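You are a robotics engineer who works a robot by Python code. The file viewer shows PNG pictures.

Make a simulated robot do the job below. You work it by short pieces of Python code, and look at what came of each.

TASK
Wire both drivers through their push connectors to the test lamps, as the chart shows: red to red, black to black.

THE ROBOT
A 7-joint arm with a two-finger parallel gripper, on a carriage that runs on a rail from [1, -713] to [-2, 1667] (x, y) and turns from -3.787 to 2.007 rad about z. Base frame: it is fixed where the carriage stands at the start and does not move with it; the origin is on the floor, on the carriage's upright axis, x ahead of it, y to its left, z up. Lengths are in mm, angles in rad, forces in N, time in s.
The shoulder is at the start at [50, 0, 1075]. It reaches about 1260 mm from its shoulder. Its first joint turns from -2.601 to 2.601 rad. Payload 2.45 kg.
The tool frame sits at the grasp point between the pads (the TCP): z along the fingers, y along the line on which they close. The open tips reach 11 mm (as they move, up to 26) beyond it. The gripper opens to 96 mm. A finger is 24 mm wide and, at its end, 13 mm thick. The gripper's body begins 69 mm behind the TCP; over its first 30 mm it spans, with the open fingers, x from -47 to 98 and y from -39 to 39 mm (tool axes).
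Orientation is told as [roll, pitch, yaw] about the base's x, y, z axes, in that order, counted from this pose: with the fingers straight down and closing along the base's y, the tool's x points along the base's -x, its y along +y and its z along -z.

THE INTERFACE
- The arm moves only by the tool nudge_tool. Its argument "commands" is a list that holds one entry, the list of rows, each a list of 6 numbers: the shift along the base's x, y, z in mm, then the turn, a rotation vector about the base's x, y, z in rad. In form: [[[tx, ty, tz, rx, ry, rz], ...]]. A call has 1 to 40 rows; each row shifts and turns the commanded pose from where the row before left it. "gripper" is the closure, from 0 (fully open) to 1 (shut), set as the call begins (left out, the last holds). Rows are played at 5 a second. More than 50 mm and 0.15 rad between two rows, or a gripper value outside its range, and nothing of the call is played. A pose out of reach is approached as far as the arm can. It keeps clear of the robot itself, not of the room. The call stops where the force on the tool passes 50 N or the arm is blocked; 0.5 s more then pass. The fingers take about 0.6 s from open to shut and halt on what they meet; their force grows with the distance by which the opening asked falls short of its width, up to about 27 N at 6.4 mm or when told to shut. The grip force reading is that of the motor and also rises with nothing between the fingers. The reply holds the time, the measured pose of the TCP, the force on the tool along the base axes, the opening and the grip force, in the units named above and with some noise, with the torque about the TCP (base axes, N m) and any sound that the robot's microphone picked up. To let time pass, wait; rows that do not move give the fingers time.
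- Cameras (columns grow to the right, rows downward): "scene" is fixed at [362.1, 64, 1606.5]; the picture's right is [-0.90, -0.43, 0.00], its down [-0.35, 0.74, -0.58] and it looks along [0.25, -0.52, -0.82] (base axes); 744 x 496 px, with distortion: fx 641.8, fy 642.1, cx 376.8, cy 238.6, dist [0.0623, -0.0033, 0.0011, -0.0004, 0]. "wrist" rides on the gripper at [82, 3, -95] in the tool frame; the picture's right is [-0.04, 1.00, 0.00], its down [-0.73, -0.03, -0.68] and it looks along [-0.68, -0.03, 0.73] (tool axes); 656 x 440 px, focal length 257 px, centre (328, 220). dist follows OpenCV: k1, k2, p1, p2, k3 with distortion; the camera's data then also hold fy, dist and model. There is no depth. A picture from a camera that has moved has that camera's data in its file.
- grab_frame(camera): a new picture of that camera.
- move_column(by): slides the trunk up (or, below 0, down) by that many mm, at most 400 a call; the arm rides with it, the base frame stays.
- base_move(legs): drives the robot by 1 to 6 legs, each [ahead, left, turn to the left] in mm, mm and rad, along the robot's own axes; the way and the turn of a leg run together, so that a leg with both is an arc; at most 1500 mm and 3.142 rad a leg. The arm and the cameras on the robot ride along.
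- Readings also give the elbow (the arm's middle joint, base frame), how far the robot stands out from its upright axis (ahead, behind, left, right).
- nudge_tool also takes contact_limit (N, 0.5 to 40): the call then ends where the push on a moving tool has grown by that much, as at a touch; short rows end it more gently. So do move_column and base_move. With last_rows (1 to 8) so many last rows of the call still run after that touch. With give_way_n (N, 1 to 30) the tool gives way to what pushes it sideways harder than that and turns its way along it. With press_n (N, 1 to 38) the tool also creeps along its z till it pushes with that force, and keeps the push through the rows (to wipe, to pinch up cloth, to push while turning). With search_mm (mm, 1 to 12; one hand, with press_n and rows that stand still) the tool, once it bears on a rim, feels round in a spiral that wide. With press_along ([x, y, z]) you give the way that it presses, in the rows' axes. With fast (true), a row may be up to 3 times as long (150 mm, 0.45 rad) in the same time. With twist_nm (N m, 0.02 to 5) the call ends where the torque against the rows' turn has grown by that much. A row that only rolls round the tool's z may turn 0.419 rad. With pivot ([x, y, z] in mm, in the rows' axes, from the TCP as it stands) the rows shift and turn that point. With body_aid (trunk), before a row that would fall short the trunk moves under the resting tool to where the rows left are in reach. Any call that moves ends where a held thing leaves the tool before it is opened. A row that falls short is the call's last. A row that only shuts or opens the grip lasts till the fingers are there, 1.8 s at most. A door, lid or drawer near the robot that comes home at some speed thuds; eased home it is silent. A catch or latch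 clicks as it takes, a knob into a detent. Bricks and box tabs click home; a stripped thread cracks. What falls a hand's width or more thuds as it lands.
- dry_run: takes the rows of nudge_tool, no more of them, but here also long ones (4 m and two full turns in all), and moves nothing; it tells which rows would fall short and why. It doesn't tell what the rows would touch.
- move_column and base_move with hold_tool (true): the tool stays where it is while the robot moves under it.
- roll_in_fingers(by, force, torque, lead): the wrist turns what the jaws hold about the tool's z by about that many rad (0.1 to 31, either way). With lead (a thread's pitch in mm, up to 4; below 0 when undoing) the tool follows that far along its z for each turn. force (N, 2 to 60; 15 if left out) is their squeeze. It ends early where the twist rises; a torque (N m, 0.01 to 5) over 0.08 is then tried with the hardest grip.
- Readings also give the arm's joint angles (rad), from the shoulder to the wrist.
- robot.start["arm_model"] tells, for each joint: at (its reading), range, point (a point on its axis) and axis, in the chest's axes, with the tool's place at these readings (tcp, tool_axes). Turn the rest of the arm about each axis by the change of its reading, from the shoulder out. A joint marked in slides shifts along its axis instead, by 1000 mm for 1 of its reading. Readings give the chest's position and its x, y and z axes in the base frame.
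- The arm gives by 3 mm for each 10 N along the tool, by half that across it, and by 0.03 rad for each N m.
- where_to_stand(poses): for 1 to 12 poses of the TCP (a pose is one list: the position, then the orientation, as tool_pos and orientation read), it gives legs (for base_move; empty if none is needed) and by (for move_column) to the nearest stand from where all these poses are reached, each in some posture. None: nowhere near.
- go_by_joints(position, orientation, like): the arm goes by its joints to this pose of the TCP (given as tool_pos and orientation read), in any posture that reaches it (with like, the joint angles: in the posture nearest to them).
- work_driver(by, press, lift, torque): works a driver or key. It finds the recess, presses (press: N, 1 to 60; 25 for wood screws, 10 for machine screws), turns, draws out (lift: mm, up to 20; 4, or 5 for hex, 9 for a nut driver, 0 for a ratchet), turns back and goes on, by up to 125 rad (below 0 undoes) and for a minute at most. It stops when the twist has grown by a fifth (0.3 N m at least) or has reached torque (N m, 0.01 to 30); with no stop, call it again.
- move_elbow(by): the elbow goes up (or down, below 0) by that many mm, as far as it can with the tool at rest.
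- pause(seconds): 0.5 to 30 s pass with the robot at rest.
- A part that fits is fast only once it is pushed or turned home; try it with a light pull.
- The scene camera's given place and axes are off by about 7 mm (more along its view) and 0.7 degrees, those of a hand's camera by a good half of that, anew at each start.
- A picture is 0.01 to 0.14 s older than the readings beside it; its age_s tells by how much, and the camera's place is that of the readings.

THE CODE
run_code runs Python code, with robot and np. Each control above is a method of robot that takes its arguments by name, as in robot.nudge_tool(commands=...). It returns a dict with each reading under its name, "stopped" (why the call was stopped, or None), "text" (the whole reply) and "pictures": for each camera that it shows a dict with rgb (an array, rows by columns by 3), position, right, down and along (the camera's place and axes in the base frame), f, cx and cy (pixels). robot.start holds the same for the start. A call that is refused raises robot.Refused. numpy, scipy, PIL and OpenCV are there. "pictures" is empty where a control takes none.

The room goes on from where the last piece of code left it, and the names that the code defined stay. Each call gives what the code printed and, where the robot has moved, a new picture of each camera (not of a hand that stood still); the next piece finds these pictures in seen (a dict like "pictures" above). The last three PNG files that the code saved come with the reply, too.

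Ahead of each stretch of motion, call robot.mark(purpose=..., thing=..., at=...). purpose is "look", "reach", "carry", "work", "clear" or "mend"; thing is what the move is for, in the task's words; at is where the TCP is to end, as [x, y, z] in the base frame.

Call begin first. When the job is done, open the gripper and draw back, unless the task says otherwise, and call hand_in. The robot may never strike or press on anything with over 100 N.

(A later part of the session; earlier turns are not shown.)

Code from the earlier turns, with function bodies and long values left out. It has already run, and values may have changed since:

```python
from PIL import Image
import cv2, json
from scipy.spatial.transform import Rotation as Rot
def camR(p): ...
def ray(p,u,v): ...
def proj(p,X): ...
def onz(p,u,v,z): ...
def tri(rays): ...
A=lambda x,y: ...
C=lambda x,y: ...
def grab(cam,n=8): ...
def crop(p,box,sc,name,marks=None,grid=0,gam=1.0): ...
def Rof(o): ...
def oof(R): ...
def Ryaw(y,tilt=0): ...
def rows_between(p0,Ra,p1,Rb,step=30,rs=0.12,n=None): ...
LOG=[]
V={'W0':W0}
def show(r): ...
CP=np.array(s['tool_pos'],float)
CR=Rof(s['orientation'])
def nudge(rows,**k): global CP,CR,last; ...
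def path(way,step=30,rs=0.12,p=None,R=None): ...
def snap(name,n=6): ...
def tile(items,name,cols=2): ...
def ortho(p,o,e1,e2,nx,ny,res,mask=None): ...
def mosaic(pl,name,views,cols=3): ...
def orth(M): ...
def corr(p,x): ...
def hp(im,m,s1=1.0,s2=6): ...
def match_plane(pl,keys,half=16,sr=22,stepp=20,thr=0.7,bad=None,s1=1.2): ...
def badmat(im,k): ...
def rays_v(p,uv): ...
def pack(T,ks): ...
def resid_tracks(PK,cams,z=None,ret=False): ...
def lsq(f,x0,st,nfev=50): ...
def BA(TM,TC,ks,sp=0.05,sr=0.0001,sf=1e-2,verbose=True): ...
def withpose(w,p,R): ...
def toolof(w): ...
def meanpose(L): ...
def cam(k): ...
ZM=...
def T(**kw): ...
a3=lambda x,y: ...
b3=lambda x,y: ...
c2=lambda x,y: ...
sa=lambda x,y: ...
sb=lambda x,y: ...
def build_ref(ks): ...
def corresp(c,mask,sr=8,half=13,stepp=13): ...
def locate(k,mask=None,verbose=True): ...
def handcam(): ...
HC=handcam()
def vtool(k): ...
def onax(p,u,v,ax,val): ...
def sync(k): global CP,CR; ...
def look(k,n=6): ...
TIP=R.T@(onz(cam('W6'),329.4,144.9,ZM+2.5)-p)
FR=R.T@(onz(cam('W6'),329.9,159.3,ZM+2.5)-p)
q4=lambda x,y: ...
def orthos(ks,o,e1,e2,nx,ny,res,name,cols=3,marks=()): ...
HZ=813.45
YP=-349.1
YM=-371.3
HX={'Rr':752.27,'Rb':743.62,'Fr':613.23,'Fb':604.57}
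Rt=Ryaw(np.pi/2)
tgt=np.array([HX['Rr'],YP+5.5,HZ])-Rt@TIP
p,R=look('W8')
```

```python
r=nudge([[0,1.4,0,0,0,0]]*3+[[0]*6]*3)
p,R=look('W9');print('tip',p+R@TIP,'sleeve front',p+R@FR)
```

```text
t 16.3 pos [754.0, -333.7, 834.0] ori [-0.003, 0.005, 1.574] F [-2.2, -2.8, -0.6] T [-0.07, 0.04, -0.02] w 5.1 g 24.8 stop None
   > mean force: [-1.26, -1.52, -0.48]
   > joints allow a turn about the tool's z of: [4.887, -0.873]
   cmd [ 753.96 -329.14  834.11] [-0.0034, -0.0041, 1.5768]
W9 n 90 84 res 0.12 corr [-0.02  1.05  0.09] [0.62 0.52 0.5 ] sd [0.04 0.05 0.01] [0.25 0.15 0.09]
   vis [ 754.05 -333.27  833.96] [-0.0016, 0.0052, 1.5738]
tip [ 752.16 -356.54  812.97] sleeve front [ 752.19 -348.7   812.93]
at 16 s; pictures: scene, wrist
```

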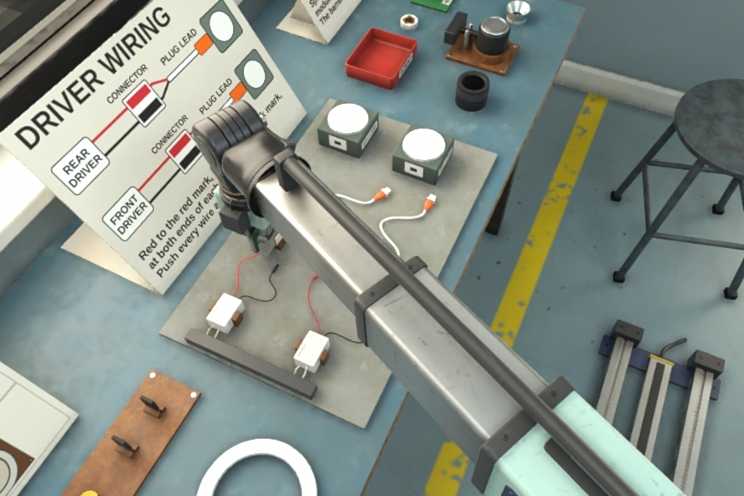

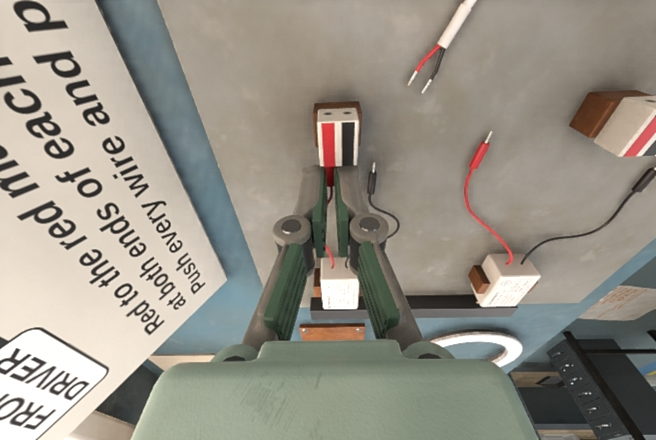

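```python
def orthogrid(items,name,cols=3,res=.08,n=450):
    ims=[]
    for k,c in items:
        o=np.array([c[0]-n*res/2,c[1]+n*res/2,c[2]])
        im=np.ascontiguousarray(np.clip(ortho(cam(k),o,[1,0,0],[0,-1,0],n,n,res)[0],0,255).astype(np.uint8))
        stp=5 if res<.15 else 10
        for x in range(int(o[0]//stp+1)*stp,int(o[0]+n*res),stp):
            i=int(round((x-o[0])/res));cv2.line(im,(i,0),(i,8),(255,255,0));cv2.putText(im,str(x),(i-12,20),0,.35,(255,255,0))
        for y in range(int((o[1]-n*res)//stp+1)*stp,int(o[1]),stp):
            j=int(round((o[1]-y)/res));cv2.line(im,(0,j),(8,j),(255,255,0));cv2.putText(im,str(y),(10,j+4),0,.35,(255,255,0))
        cv2.drawMarker(im,(n//2,n//2),(0,255,255),0,9);ims.append(im)
    while len(ims)%cols: ims.append(ims[0]*0)
    Image.fromarray(np.vstack([np.hstack(ims[i:i+cols]) for i in range(0,len(ims),cols)])).save(name)
z=ZM+2.5
orthogrid([('W7',(726,-322,z)),('W3',(664,-338,z)),('W2',(554,-319,z)),('W9',(726,-322,z)),('W9',(664,-338,z)),('W3',(554,-319,z))],'a.png')
for uv in ((376,140.7),(375,152.3),(372,175.5)): print(onz(cam('W7'),*uv,z))
```

```text
[ 725.94 -334.42  792.06]
[ 725.89 -327.17  792.06]
[ 726.43 -311.12  792.06]
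at 16 s; pictures: a.png
```

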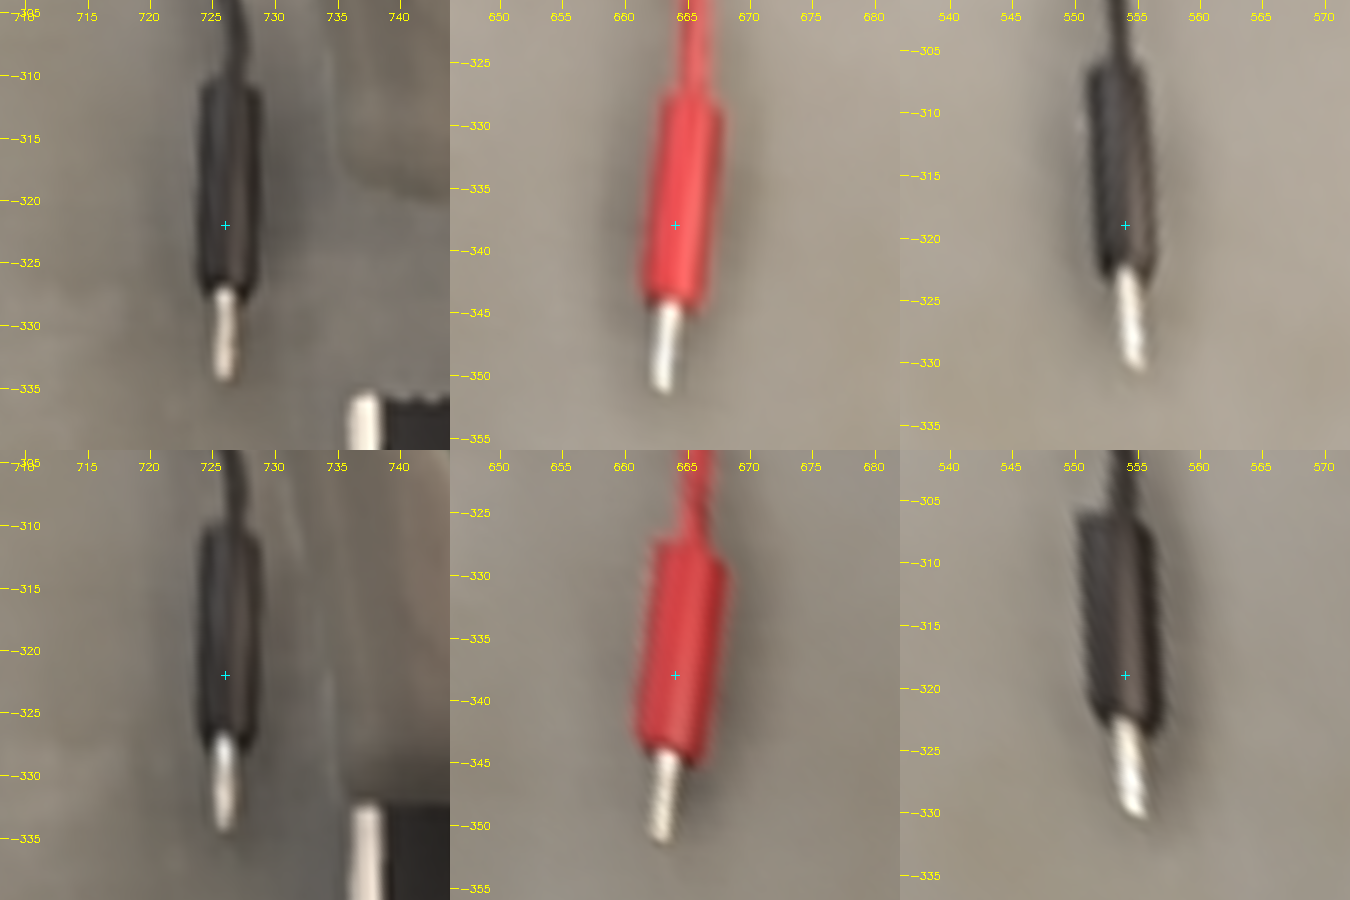

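```python
CP=np.array([754.16,-331.8,834.55]);CR=Rof([-.001,0,1.573])
def look(k,n=6,mask=None):
    snap(k,n);locate(k,mask);p,R=vtool(k);print('   vis',p,np.round(oof(R),4).tolist(),'vis-cmd',p-CP);return p,R
Z0=[0]*6
def grasp_pose(tipxy,yaw,out=23.3,z=813.4):
    Rg=Ryaw(yaw);g=np.r_[tipxy,0]-Rg@np.array([out,1.85,0]);g[2]=z;return g,Rg
g,Rg=grasp_pose([725.9,-334.5],1.545)
robot.mark(purpose='clear',thing="rear driver's red wire",at=list(CP+[0,2,13]))
nudge([[0,-1.2,0,0,0,0],Z0,Z0,[0,1,5,0,0,0],[0,2,8,0,0,0]],gripper=0.86)
robot.mark(purpose='reach',thing="rear driver's black wire",at=list(g))
nudge(path([(g+[3,-2,31],Rg,12),(g+[0,0,22],Rg,10),(g+[0,0,6],Rg,8)])+[Z0])
p,R=look('W10');print('tip in hand',R.T@(np.array([725.9,-334.5,ZM+2.5])-p))
crop(V['W10'],(220,50,400,230),6,'a.png',grid=10,marks=proj(cam('W10'),[[725.9,-334.5,ZM+2.5],[726.5,-310.9,ZM+2.5]]))
```

```text
t 17.8 pos [755.6, -330.0, 847.1] ori [-0.003, 0.005, 1.574] F [0.3, -0.5, 0.7] T [-0.03, 0.02, -0.03] w 12.6 g 0.1 stop None
   > joints allow a turn about the tool's z of: [4.887, -0.873]
   cmd [ 754.16 -330.    847.55] [-0.001, 0.0, 1.573]
t 19.5 pos [729.4, -311.6, 818.6] ori [-0.001, 0.006, 1.546] F [0.2, 0.4, 0.0] T [0.01, 0.03, -0.01] w 12.6 g 0.0 stop None
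   > joints allow a turn about the tool's z of: [4.887, -1.047]
   cmd [ 728.35 -311.26  819.4 ] [0.0, 0.0, 1.545]
W10 n 68 39 res 0.26 corr [0.11 0.86 0.05] [-0.8   0.4  -0.56] sd [0.05 0.07 0.02] [0.4  0.18 0.1 ]
   vis [ 729.11 -310.68  819.47] [-0.0012, 0.0051, 1.546] vis-cmd [0.76 0.58 0.07]
tip in hand [23.75  2.65 27.53]
at 20 s; pictures: scene, wrist, a.png
```

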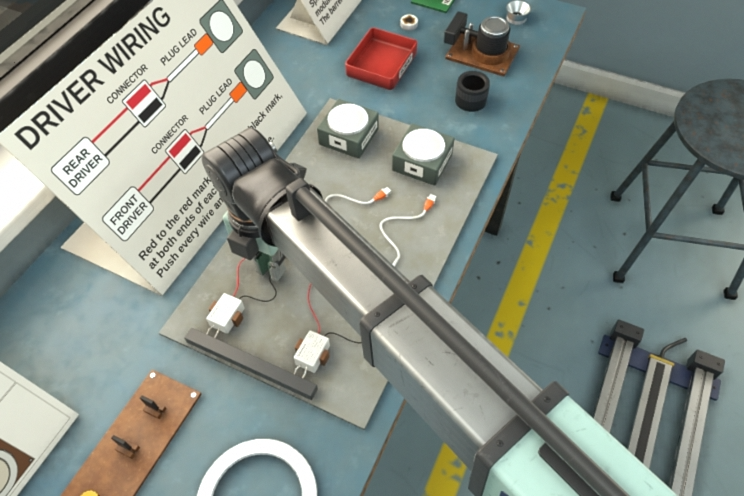

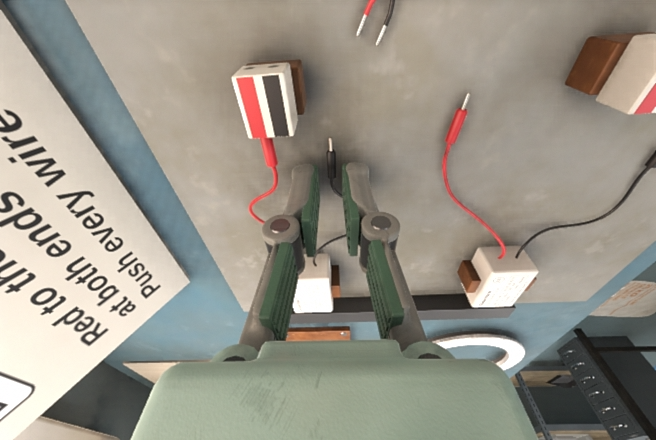

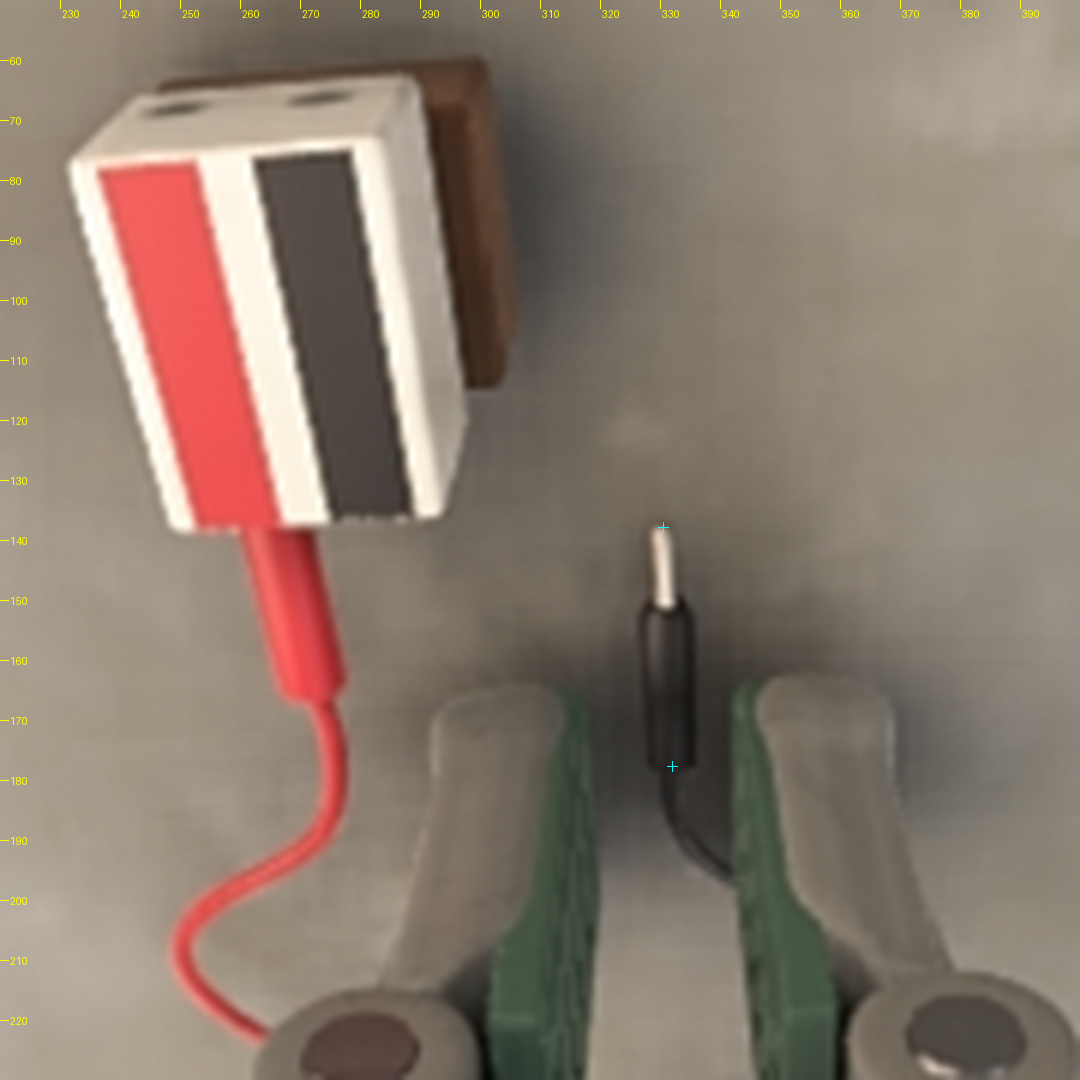

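```python
r=nudge([[-.8,-.6,-3.5,0,0,0],[-.4,-.4,-2.6,0,0,0],Z0])
p,R=look('W11')
if abs(r['force'][2])<2.5 and p[2]<814.2:
    r=nudge([Z0]*3,gripper=1.0)
    p,R=look('W12')
    tile([(V['W11'],(295,130,365,210),10),(V['W12'],(295,130,365,210),10)],'a.png')
```

```text
t 20.3 pos [729.4, -313.7, 812.4] ori [-0.001, 0.006, 1.546] F [-0.5, 0.4, 0.7] T [-0.03, -0.01, 0.01] w 12.6 g 0.0 stop None
   > joints allow a turn about the tool's z of: [4.887, -0.873]
   cmd [ 727.15 -312.26  813.3 ] [0.0, 0.0, 1.545]
W11 n 65 36 res 0.25 corr [0.88 1.32 0.27] [-0.62 -0.21 -0.48] sd [0.05 0.06 0.02] [0.38 0.17 0.1 ]
   vis [ 728.57 -311.97  813.38] [-0.0021, 0.0044, 1.5459] vis-cmd [1.42 0.29 0.08]
t 21.5 pos [729.4, -313.7, 812.3] ori [-0.001, 0.006, 1.546] F [0.3, -0.1, -0.4] T [-0.01, 0.0, 0.01] w 4.8 g 25.3 stop None
   > mean force: [-0.04, 0.26, 0.14]
   > joints allow a turn about the tool's z of: [4.887, -0.873]
   cmd [ 727.15 -312.26  813.3 ] [0.0, 0.0, 1.545]
W12 n 58 36 res 0.25 corr [0.86 1.27 0.27] [-0.57 -0.24 -0.51] sd [0.05 0.07 0.02] [0.39 0.18 0.1 ]
   vis [ 728.6  -312.02  813.23] [-0.0022, 0.0045, 1.5459] vis-cmd [ 1.45  0.24 -0.07]
at 22 s; pictures: scene, wrist, a.png
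```

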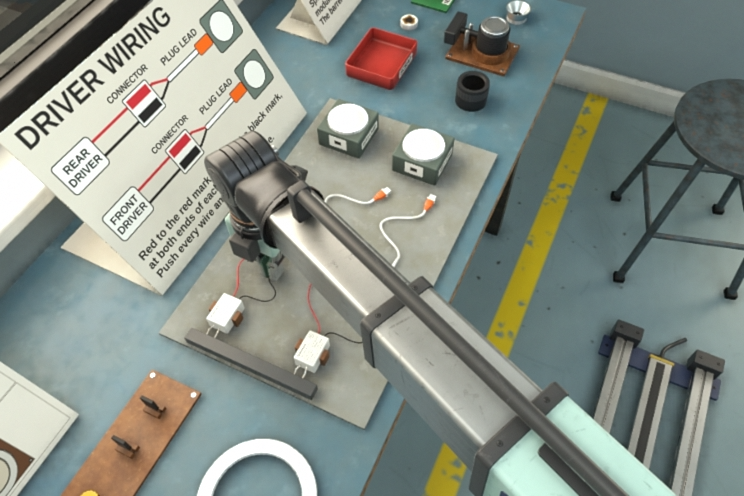

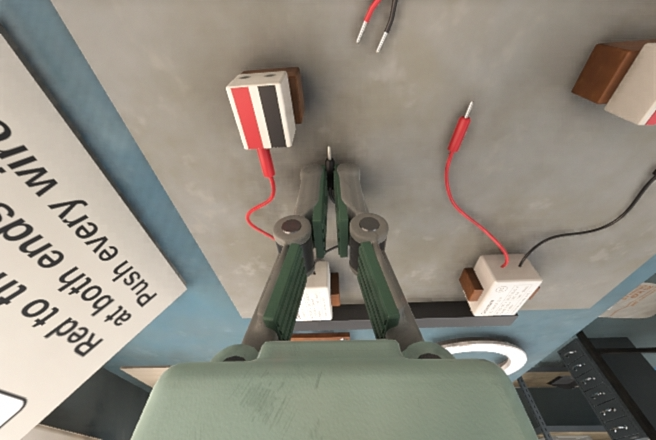

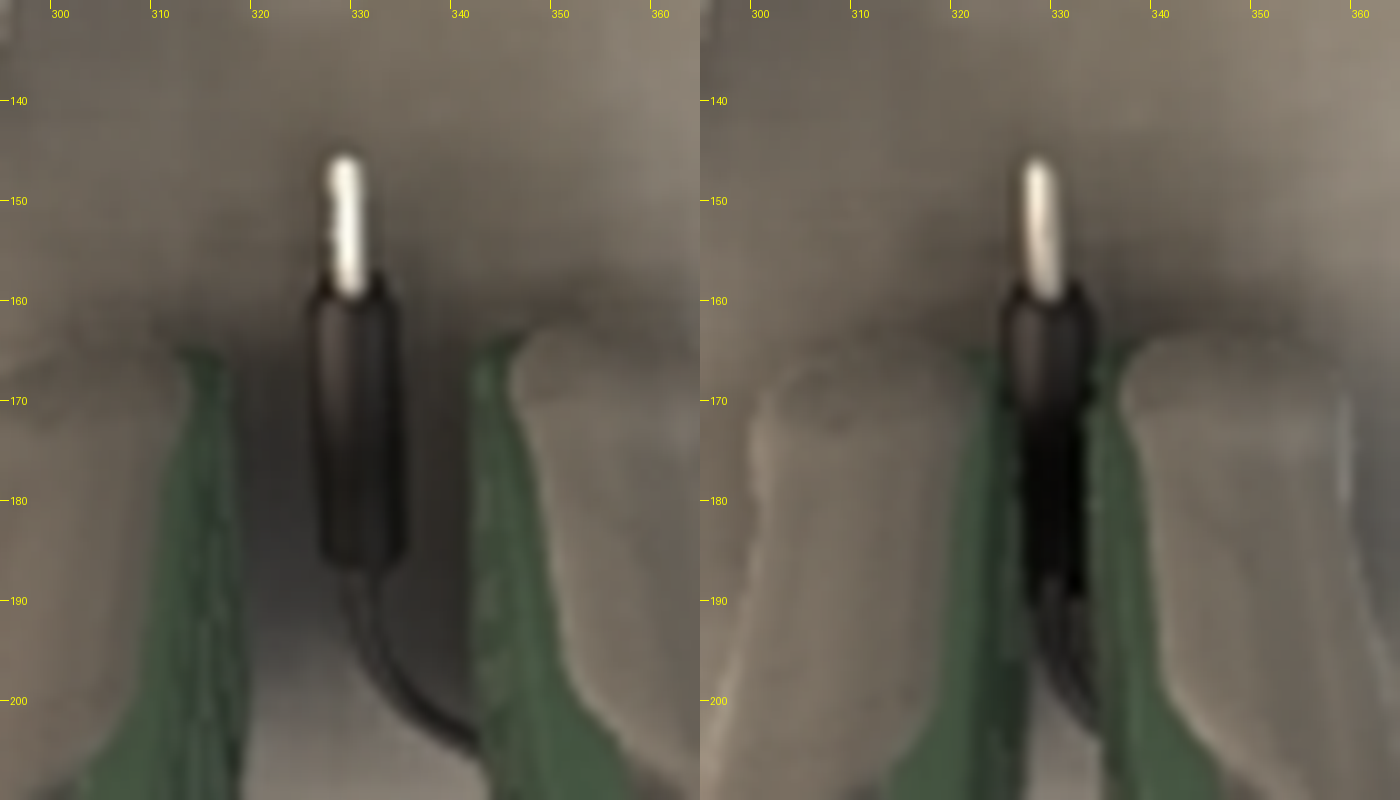

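```python
TIP=R.T@(onz(cam('W12'),329.0,145.5,ZM+2.6)-p);FR=R.T@(onz(cam('W12'),329.6,160,ZM+2.6)-p);print(TIP,FR)
def tpath(way,piv,step=10,rs=.11):
    p=CP.copy();R=CR.copy();rows=[]
    for w in way:
        q,Q=np.array(w[0],float),w[1];st=w[2] if len(w)>2 else step
        t0=p+R@piv;rv=Rot.from_matrix(Q@R.T).as_rotvec();Ra=R.copy()
        n=int(max(1,np.ceil(np.linalg.norm(q-t0)/st),np.ceil(np.linalg.norm(rv)/rs)))
        for i in range(1,n+1):
            Ri=Rot.from_rotvec(rv*i/n).as_matrix()@Ra;pi=t0+(q-t0)*i/n-Ri@piv
            rows.append(list(np.r_[pi-p,rv/n]));p=pi;R=Ri
    return rows
HZ=813.2;TILT=np.radians(50);Rt=Ryaw(np.pi/2,TILT);st=np.array([HX['Rb'],YP+5.5,HZ])
t0=CP+CR@TIP
rows=tpath([(t0+[0,0,10],Ryaw(1.55,.05),6),(t0+[2,-3,24],Ryaw(1.565,.5)),(st-Rt[:,2]*8+[0,1,0],Rt),(st,Rt,4)],TIP)+[Z0]
print(robot.dry_run(commands=[[[float(x) for x in r] for r in rows]])['text'])
robot.mark(purpose='carry',thing="rear driver's black wire",at=list(st-Rt@TIP))
r=nudge(rows)
p,R=look('W13');print('tip',p+R@TIP,'goal',st)
crop(V['W13'],(270,75,390,195),9,'a.png',grid=10,marks=[proj(HC,TIP),proj(HC,FR)]+list(proj(cam('W13'),[[HX['Rb'],YP,HZ],[HX['Rb'],-349.8,821.6],[HX['Rb'],-370.6,821.6],[HX['Rb'],-371.65,HZ],[HX['Rr'],-371.65,HZ],[HX['Rr'],-332.8,HZ]])))
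```

```text
[22.83  1.78 21.17] [14.92  1.77 21.14]
every row is in reach
t 24.8 pos [728.8, -321.7, 827.0] ori [-0.877, -0.003, 1.572] F [-1.0, -0.6, 0.7] T [-0.02, 0.03, 0.0] w 4.8 g 26.1 stop None
   > joints allow a turn about the tool's z of: [5.411, -0.524]
   cmd [ 728.55 -320.77  828.17] [-0.8727, 0.0, 1.5708]
W13 n 16 161 res 0.06 corr [-4.21  1.67  0.61] [ 1.02  0.96 -0.75] sd [0.05 0.05 0.04] [0.27 0.2  0.15]
   vis [ 730.25 -320.23  830.35] [-0.8769, -0.0002, 1.5705] vis-cmd [1.71 0.54 2.18]
tip [ 745.39 -343.06  815.44] goal [ 743.62 -343.6   813.2 ]
at 25 s; pictures: scene, wrist, a.png
```

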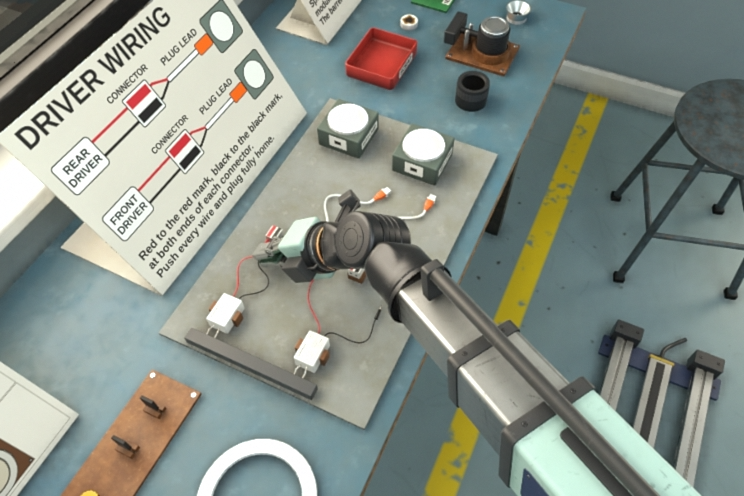

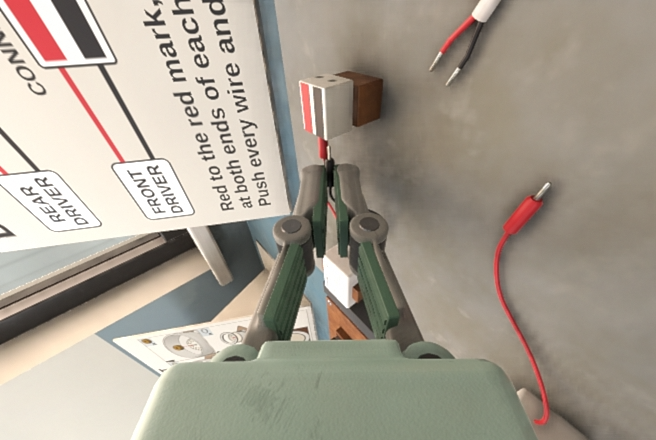

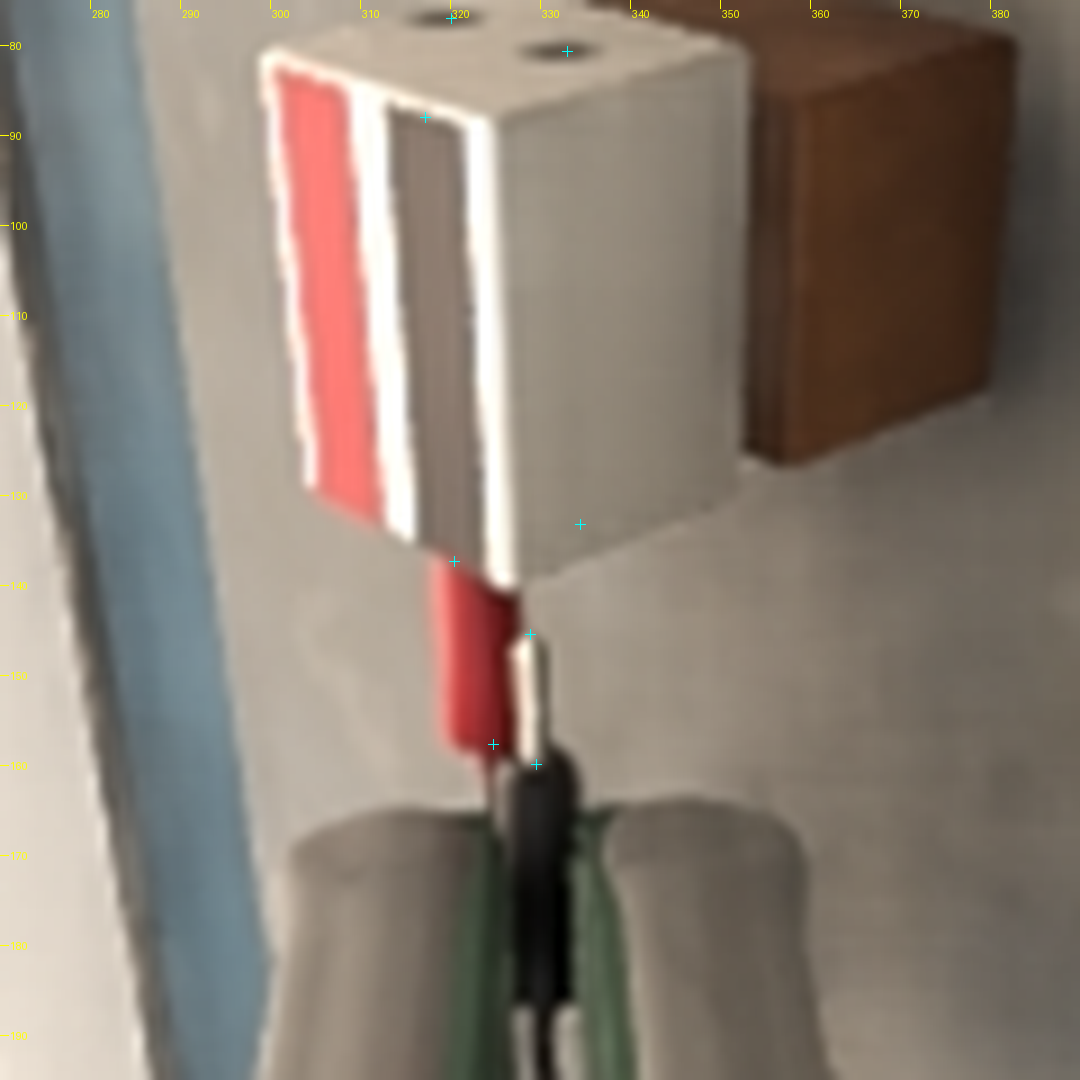

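```python
r=nudge([[-1.55,-2.3,-2.2,0,0,0],Z0])
p,R=look('W14');print('tip',p+R@TIP,'goal',st)
def connmarks(k,c): return list(proj(cam(k),[[HX[c+'b'],YP,813.45],[HX[c+'r'],YP,813.45],[HX[c+'b'],-349.8,821.6],[HX[c+'b'],-370.6,821.6],[HX[c+'r'],-349.8,821.6],[HX[c+'r'],-370.6,821.6],[HX[c+'b'],-371.65,813.45],[HX[c+'r'],-371.65,813.45]]))
crop(V['W14'],(270,75,390,195),9,'a.png',grid=10,marks=[proj(HC,TIP),proj(HC,FR)]+connmarks('W14','R'))
```

```text
t 25.5 pos [726.8, -323.3, 824.7] ori [-0.877, -0.003, 1.572] F [0.6, -0.1, -0.2] T [0.0, -0.01, 0.0] w 4.8 g 25.4 stop None
   > joints allow a turn about the tool's z of: [5.411, -0.524]
   cmd [ 727.   -323.07  825.97] [-0.8727, 0.0, 1.5708]
W14 n 14 164 res 0.05 corr [-3.71  1.05 -0.08] [ 1.48  1.33 -0.08] sd [0.06 0.07 0.05] [0.36 0.24 0.16]
   vis [ 728.59 -323.09  828.36] [-0.8767, -0.0006, 1.5709] vis-cmd [ 1.59 -0.01  2.39]
tip [ 743.73 -345.9   813.43] goal [ 743.62 -343.6   813.2 ]
at 25 s; pictures: scene, wrist, a.png
```

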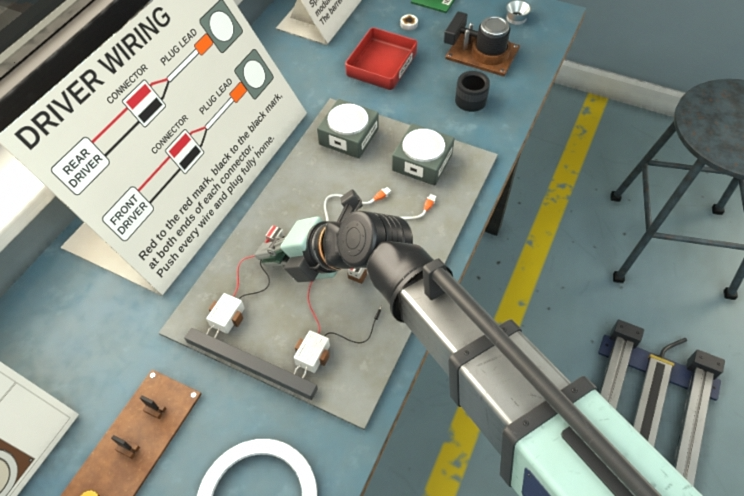

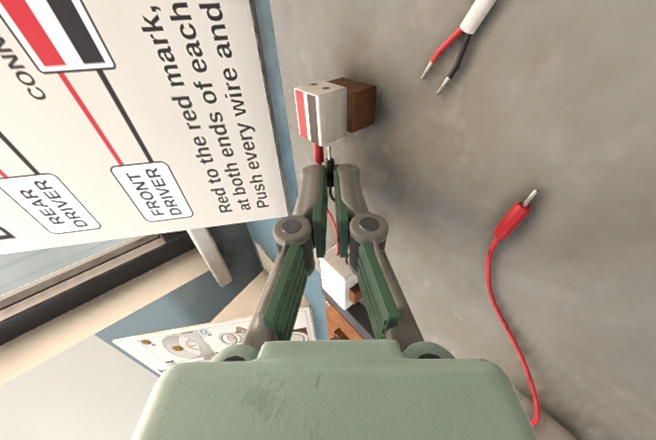

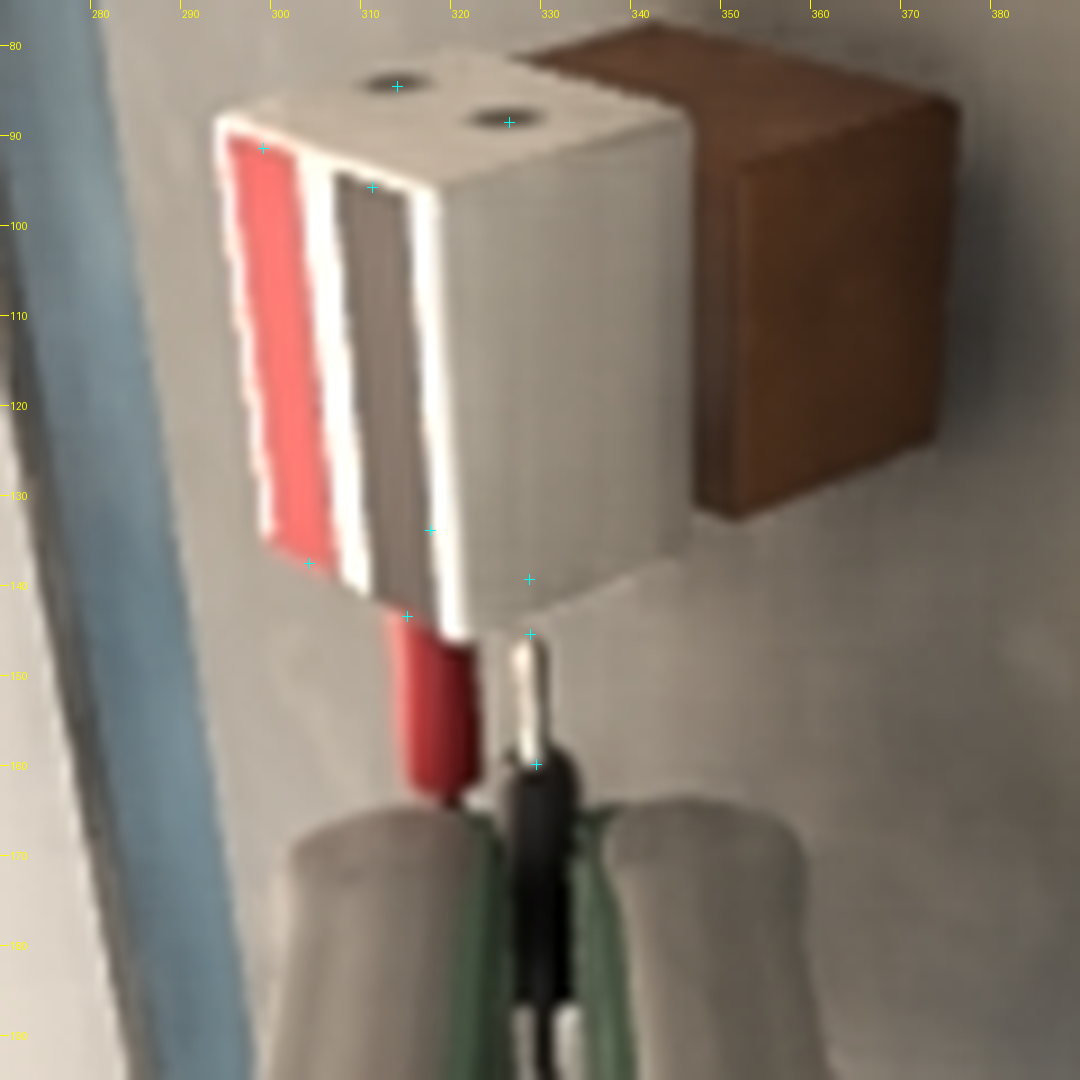

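```python
robot.mark(purpose='work',thing="rear driver's black wire",at=list(CP+[0,-11,0]))
r=nudge([[0,-13.2/9,0,0,0,0]]*9,contact_limit=10)
p,R=look('W15');print('tip',p+R@TIP,'sleeve front',p+R@FR)
if 'snap' in r['text'] and not r['stopped']:
    r=nudge([[0,1.4,0,0,0,0]]*3+[Z0]*2)
    p,R=look('W16');print('tip',p+R@TIP,'sleeve front',p+R@FR)
    tile([(V['W15'],(280,100,380,200),7),(V['W16'],(280,100,380,200),7)],'a.png')
```

```text
t 27.8 pos [728.0, -334.3, 824.4] ori [-0.877, -0.005, 1.577] F [-0.6, 6.3, -0.1] T [0.06, 0.03, 0.07] w 4.8 g 25.5 stop None
   > joints allow a turn about the tool's z of: [5.411, -0.349]
   > heard: snap
   cmd [ 727.   -336.27  825.97] [-0.8727, 0.0, 1.5708]
W15 n 19 170 res 0.06 corr [-4.19  1.79 -0.76] [ 1.29  1.24 -0.16] sd [0.05 0.05 0.03] [0.26 0.18 0.15]
   vis [ 728.51 -333.34  828.52] [-0.8758, -0.0031, 1.5761] vis-cmd [1.51 2.93 2.55]
tip [ 743.75 -356.04  813.53] sleeve front [ 743.69 -348.13  813.59]
t 28.9 pos [728.2, -334.6, 824.3] ori [-0.878, -0.001, 1.568] F [-1.3, -2.8, 0.3] T [-0.02, 0.0, -0.1] w 4.8 g 25.7 stop None
   > mean force: [-0.96, -2.07, -0.22]
   > joints allow a turn about the tool's z of: [5.411, -0.349]
   cmd [ 727.   -332.07  825.97] [-0.8727, 0.0, 1.5708]
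W16 n 18 175 res 0.06 corr [-3.53  2.24 -0.3 ] [ 0.59  1.96 -0.27] sd [0.06 0.05 0.04] [0.27 0.21 0.17]
   vis [ 728.64 -333.66  828.48] [-0.8762, 0.001, 1.5672] vis-cmd [ 1.65 -1.59  2.51]
tip [ 743.69 -356.56  813.59] sleeve front [ 743.7  -348.65  813.61]
at 29 s; pictures: scene, wrist, a.png
```

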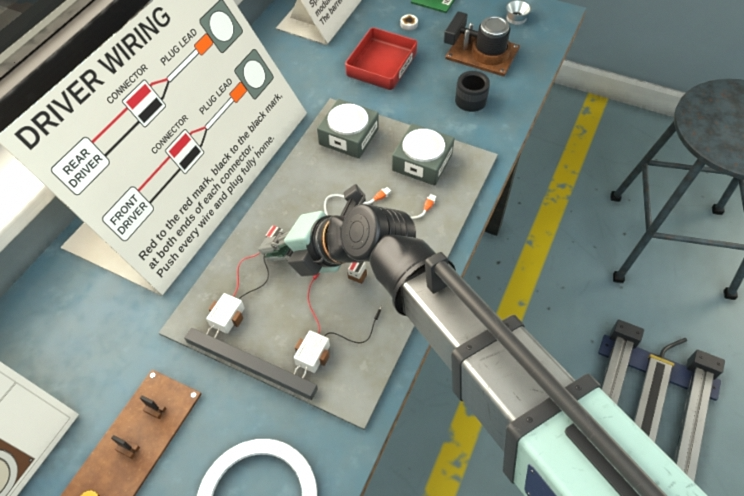

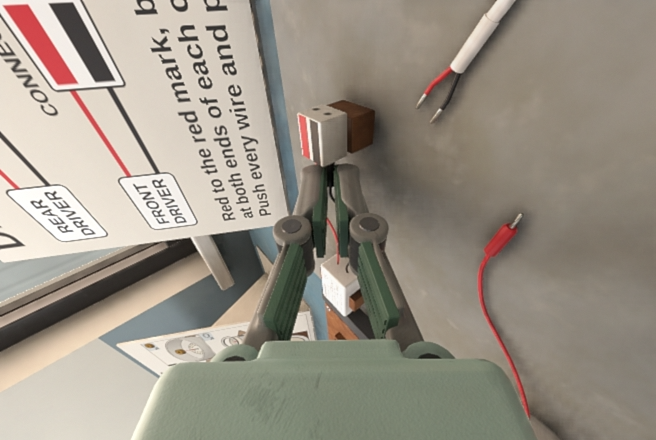

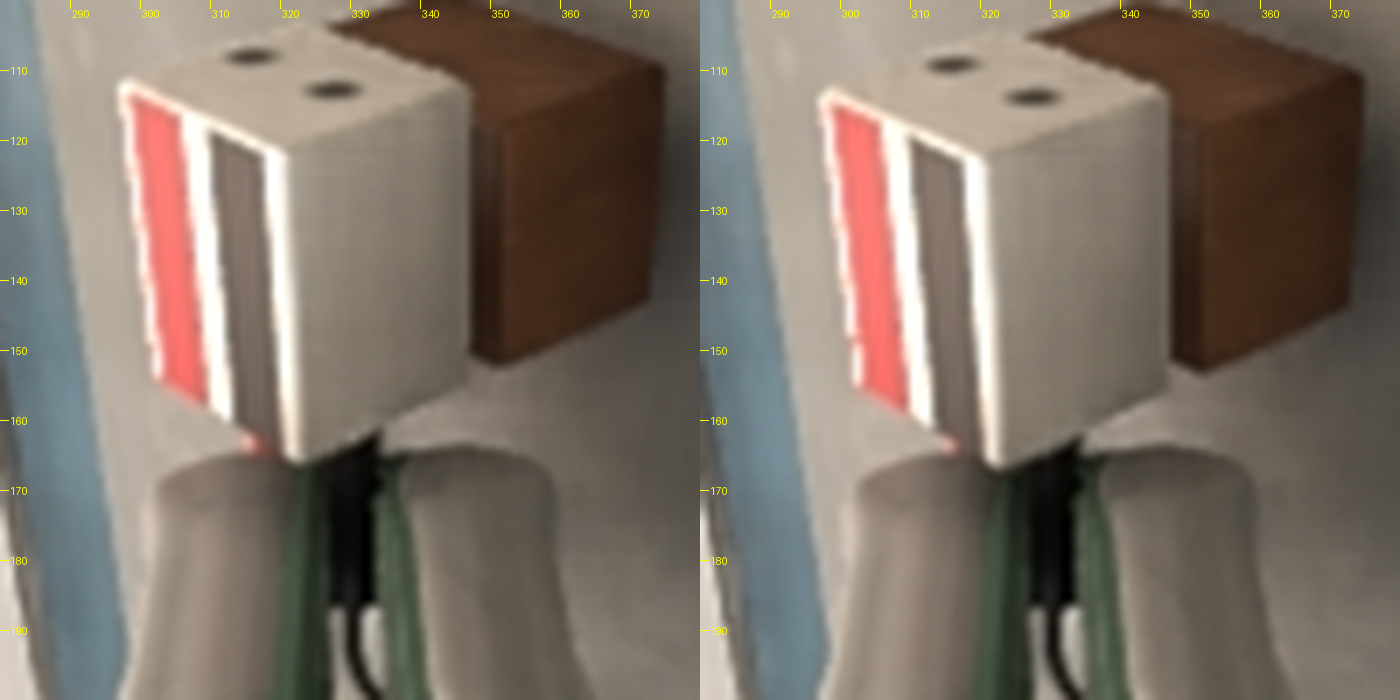

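```python
zt=CR[:,2].copy()
robot.mark(purpose='clear',thing="rear driver's black wire",at=list(CP-zt*13+[0,1,0]))
nudge([[0,-1.3,0,0,0,0],Z0,Z0,list(-zt*5+[0,1,0])+[0]*3,list(-zt*8+[0,1.5,0])+[0]*3],gripper=0.86)
txy=[662.9,-351.4];g,Rg=grasp_pose(txy,1.469);PV=np.array([23.3,1.85,21.2]);tg=g+Rg@PV
robot.mark(purpose='reach',thing="front driver's red wire",at=list(g))
nudge(tpath([([700,-351,830],Ryaw(1.52,.45),14),(tg+[2,0,20],Rg,14),(tg+[0,0,6],Rg,8)],PV,rs=.12)+[Z0])
p,R=look('W17');print('tip in hand',R.T@(np.r_[txy,ZM+2.5]-p))
tile([(V['W17'],(280,115,380,215),7),(V['W17'],(110,80,230,200),6)],'a.png')
```

```text
t 30.4 pos [718.4, -332.1, 833.7] ori [-0.878, -0.001, 1.568] F [0.3, -0.1, -0.1] T [0.0, -0.04, 0.0] w 12.6 g 0.0 stop None
   > joints allow a turn about the tool's z of: [5.411, -0.349]
   cmd [ 717.04 -330.87  834.33] [-0.8727, 0.0, 1.5708]
t 32.9 pos [668.2, -329.6, 818.6] ori [-0.003, 0.001, 1.465] F [-0.7, -0.2, 0.4] T [-0.01, -0.01, -0.02] w 12.6 g 0.0 stop None
   > joints allow a turn about the tool's z of: [4.887, -1.047]
   cmd [ 667.11 -328.41  819.4 ] [0.0, 0.0, 1.469]
W17 n 78 26 res 0.17 corr [-0.15  1.75  0.25] [ 0.51 -0.23 -0.7 ] sd [0.06 0.07 0.02] [0.36 0.19 0.1 ]
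   vis [ 667.88 -328.08  819.51] [-0.0029, 0.0022, 1.4659] vis-cmd [0.77 0.32 0.11]
tip in hand [23.65  2.59 27.5 ]
at 33 s; pictures: scene, wrist, a.png
```

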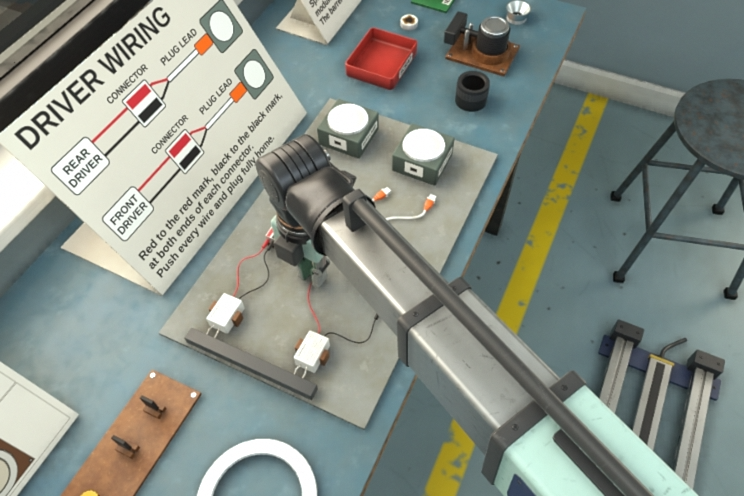

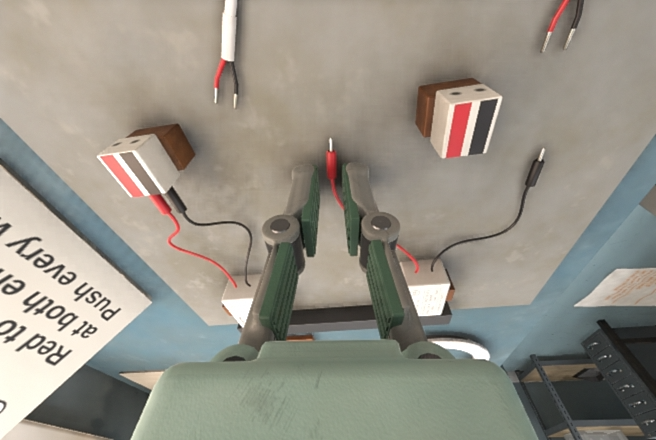

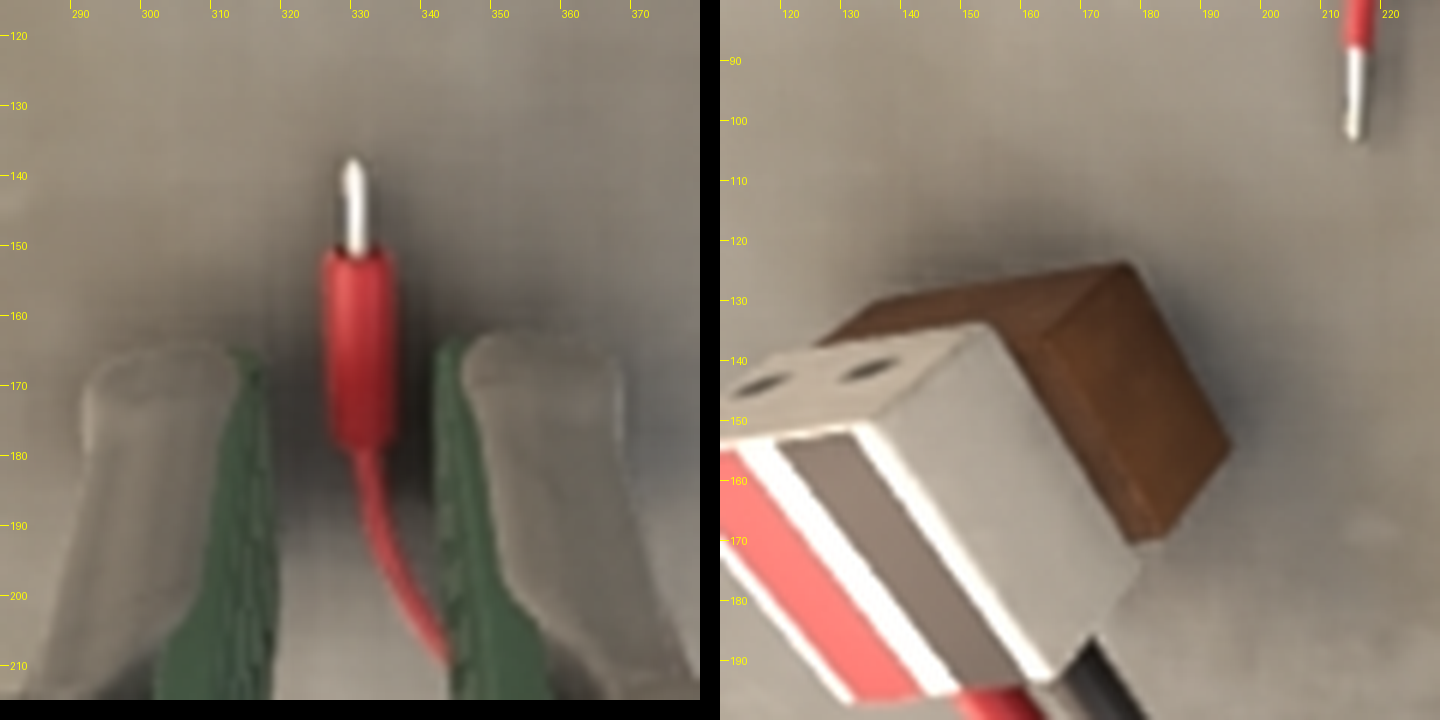

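```python
r=nudge([[-.6,-.2,-3.5,0,0,0],[-.2,0,-2.7,0,0,0],Z0])
p,R=look('W18')
if abs(r['force'][2])<2.5 and p[2]<814.2:
    r=nudge([Z0]*3,gripper=1.0)
    p,R=look('W19')
    tile([(V['W18'],(295,130,365,210),10),(V['W19'],(295,130,365,210),10)],'a.png')
```

```text
t 33.8 pos [668.3, -329.6, 812.8] ori [-0.003, 0.001, 1.465] F [-0.2, -0.4, -0.2] T [0.01, -0.03, 0.01] w 12.6 g 0.0 stop None
   > joints allow a turn about the tool's z of: [4.887, -1.047]
   cmd [ 666.31 -328.61  813.2 ] [0.0, 0.0, 1.469]
W18 n 77 23 res 0.24 corr [0.09 0.82 0.28] [ 0.17  0.88 -0.18] sd [0.06 0.06 0.02] [0.35 0.19 0.1 ]
   vis [ 667.31 -328.94  813.68] [-0.0035, 0.0015, 1.4665] vis-cmd [ 1.01 -0.33  0.48]
t 34.9 pos [668.3, -329.6, 812.8] ori [-0.003, 0.001, 1.465] F [0.1, -1.4, 0.2] T [-0.02, 0.02, -0.01] w 5.0 g 25.7 stop None
   > mean force: [0.1, -0.07, -0.02]
   > joints allow a turn about the tool's z of: [4.887, -1.047]
   cmd [ 666.31 -328.61  813.2 ] [0.0, 0.0, 1.469]
W19 n 80 23 res 0.27 corr [0.3  0.69 0.33] [-0.03  0.62 -0.21] sd [0.05 0.06 0.02] [0.35 0.19 0.1 ]
   vis [ 667.13 -328.95  813.57] [-0.0037, 0.0013, 1.4664] vis-cmd [ 0.82 -0.35  0.37]
at 35 s; pictures: scene, wrist, a.png
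```

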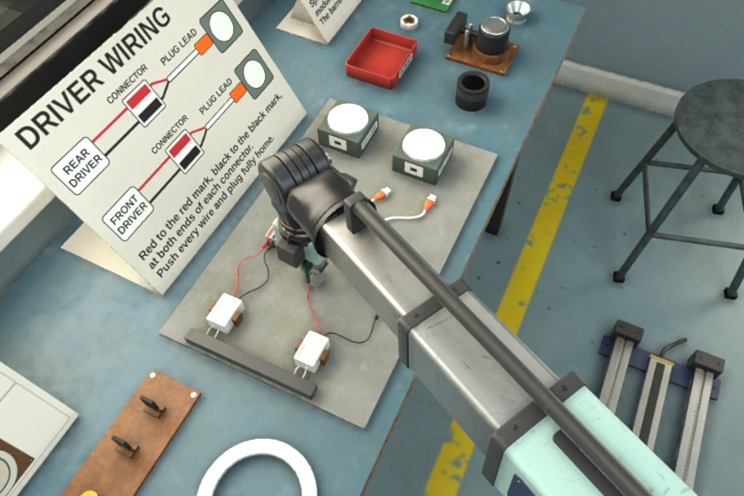

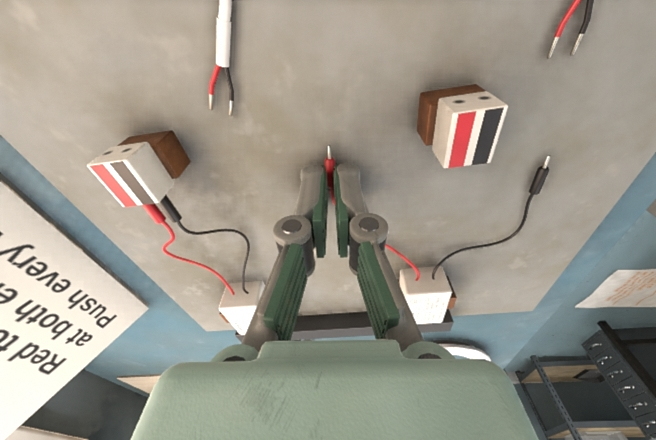

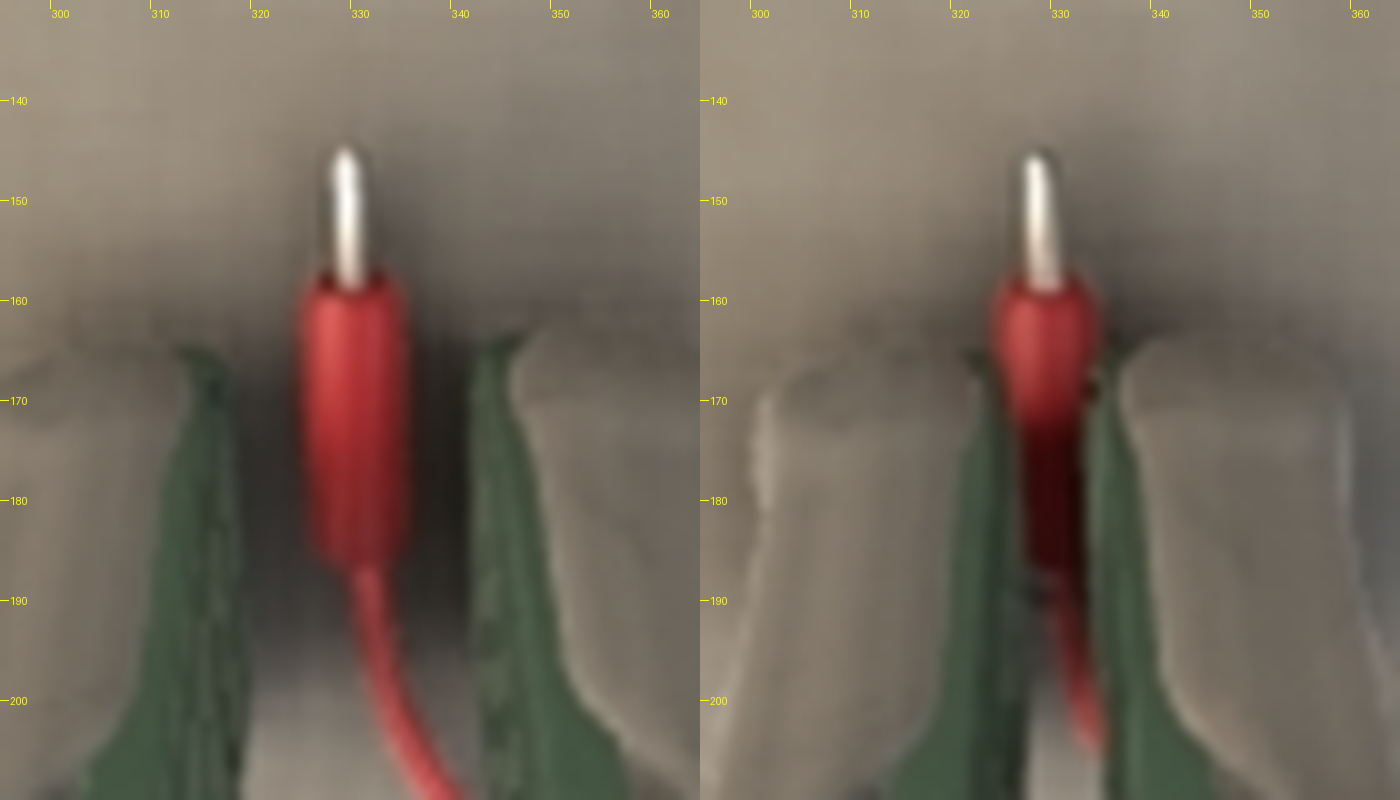

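```python
TIP=R.T@(onz(cam('W19'),328.9,144.9,ZM+2.6)-p);FR=R.T@(onz(cam('W19'),329.5,159.2,ZM+2.6)-p);print(TIP,FR)
HZ=813.35;Rt=Ryaw(np.pi/2);st=np.array([HX['Fr'],YP+5.5,HZ]);off=np.array([.7,0,.2]);t0=CP+CR@TIP
robot.mark(purpose='carry',thing="front driver's red wire",at=list(st-Rt@TIP))
r=nudge(tpath([(t0+[-3,4,13],Ryaw(1.48),7),(st+[14,3,0],Ryaw(1.555),12),(st-off,Rt,7)],TIP)+[Z0])
p,R=look('W20');print('tip',p+R@TIP,'goal',st)
crop(V['W20'],(275,70,395,190),9,'a.png',grid=10,marks=[proj(HC,TIP),proj(HC,FR)]+connmarks('W20','F'))
```

```text
[23.02  1.74 21.43] [15.22  1.73 21.42]
t 37.0 pos [615.8, -321.3, 833.7] ori [-0.007, 0.002, 1.567] F [0.0, 0.0, -0.1] T [-0.01, 0.02, 0.0] w 5.0 g 25.2 stop None
   > joints allow a turn about the tool's z of: [5.061, -0.873]
   cmd [ 614.27 -320.58  834.58] [0.0, 0.0, 1.5708]
W20 n 69 1 res 0.42 corr [-0.9   0.65  0.73] [-1.61  0.45 -0.35] sd [0.09 0.11 0.04] [0.65 0.42 0.25]
   vis [ 616.03 -320.72  834.46] [-0.0058, -0.0, 1.5687] vis-cmd [ 1.76 -0.13 -0.12]
tip [ 614.37 -343.73  813.02] goal [ 613.23 -343.6   813.35]
at 37 s; pictures: scene, wrist, a.png
```

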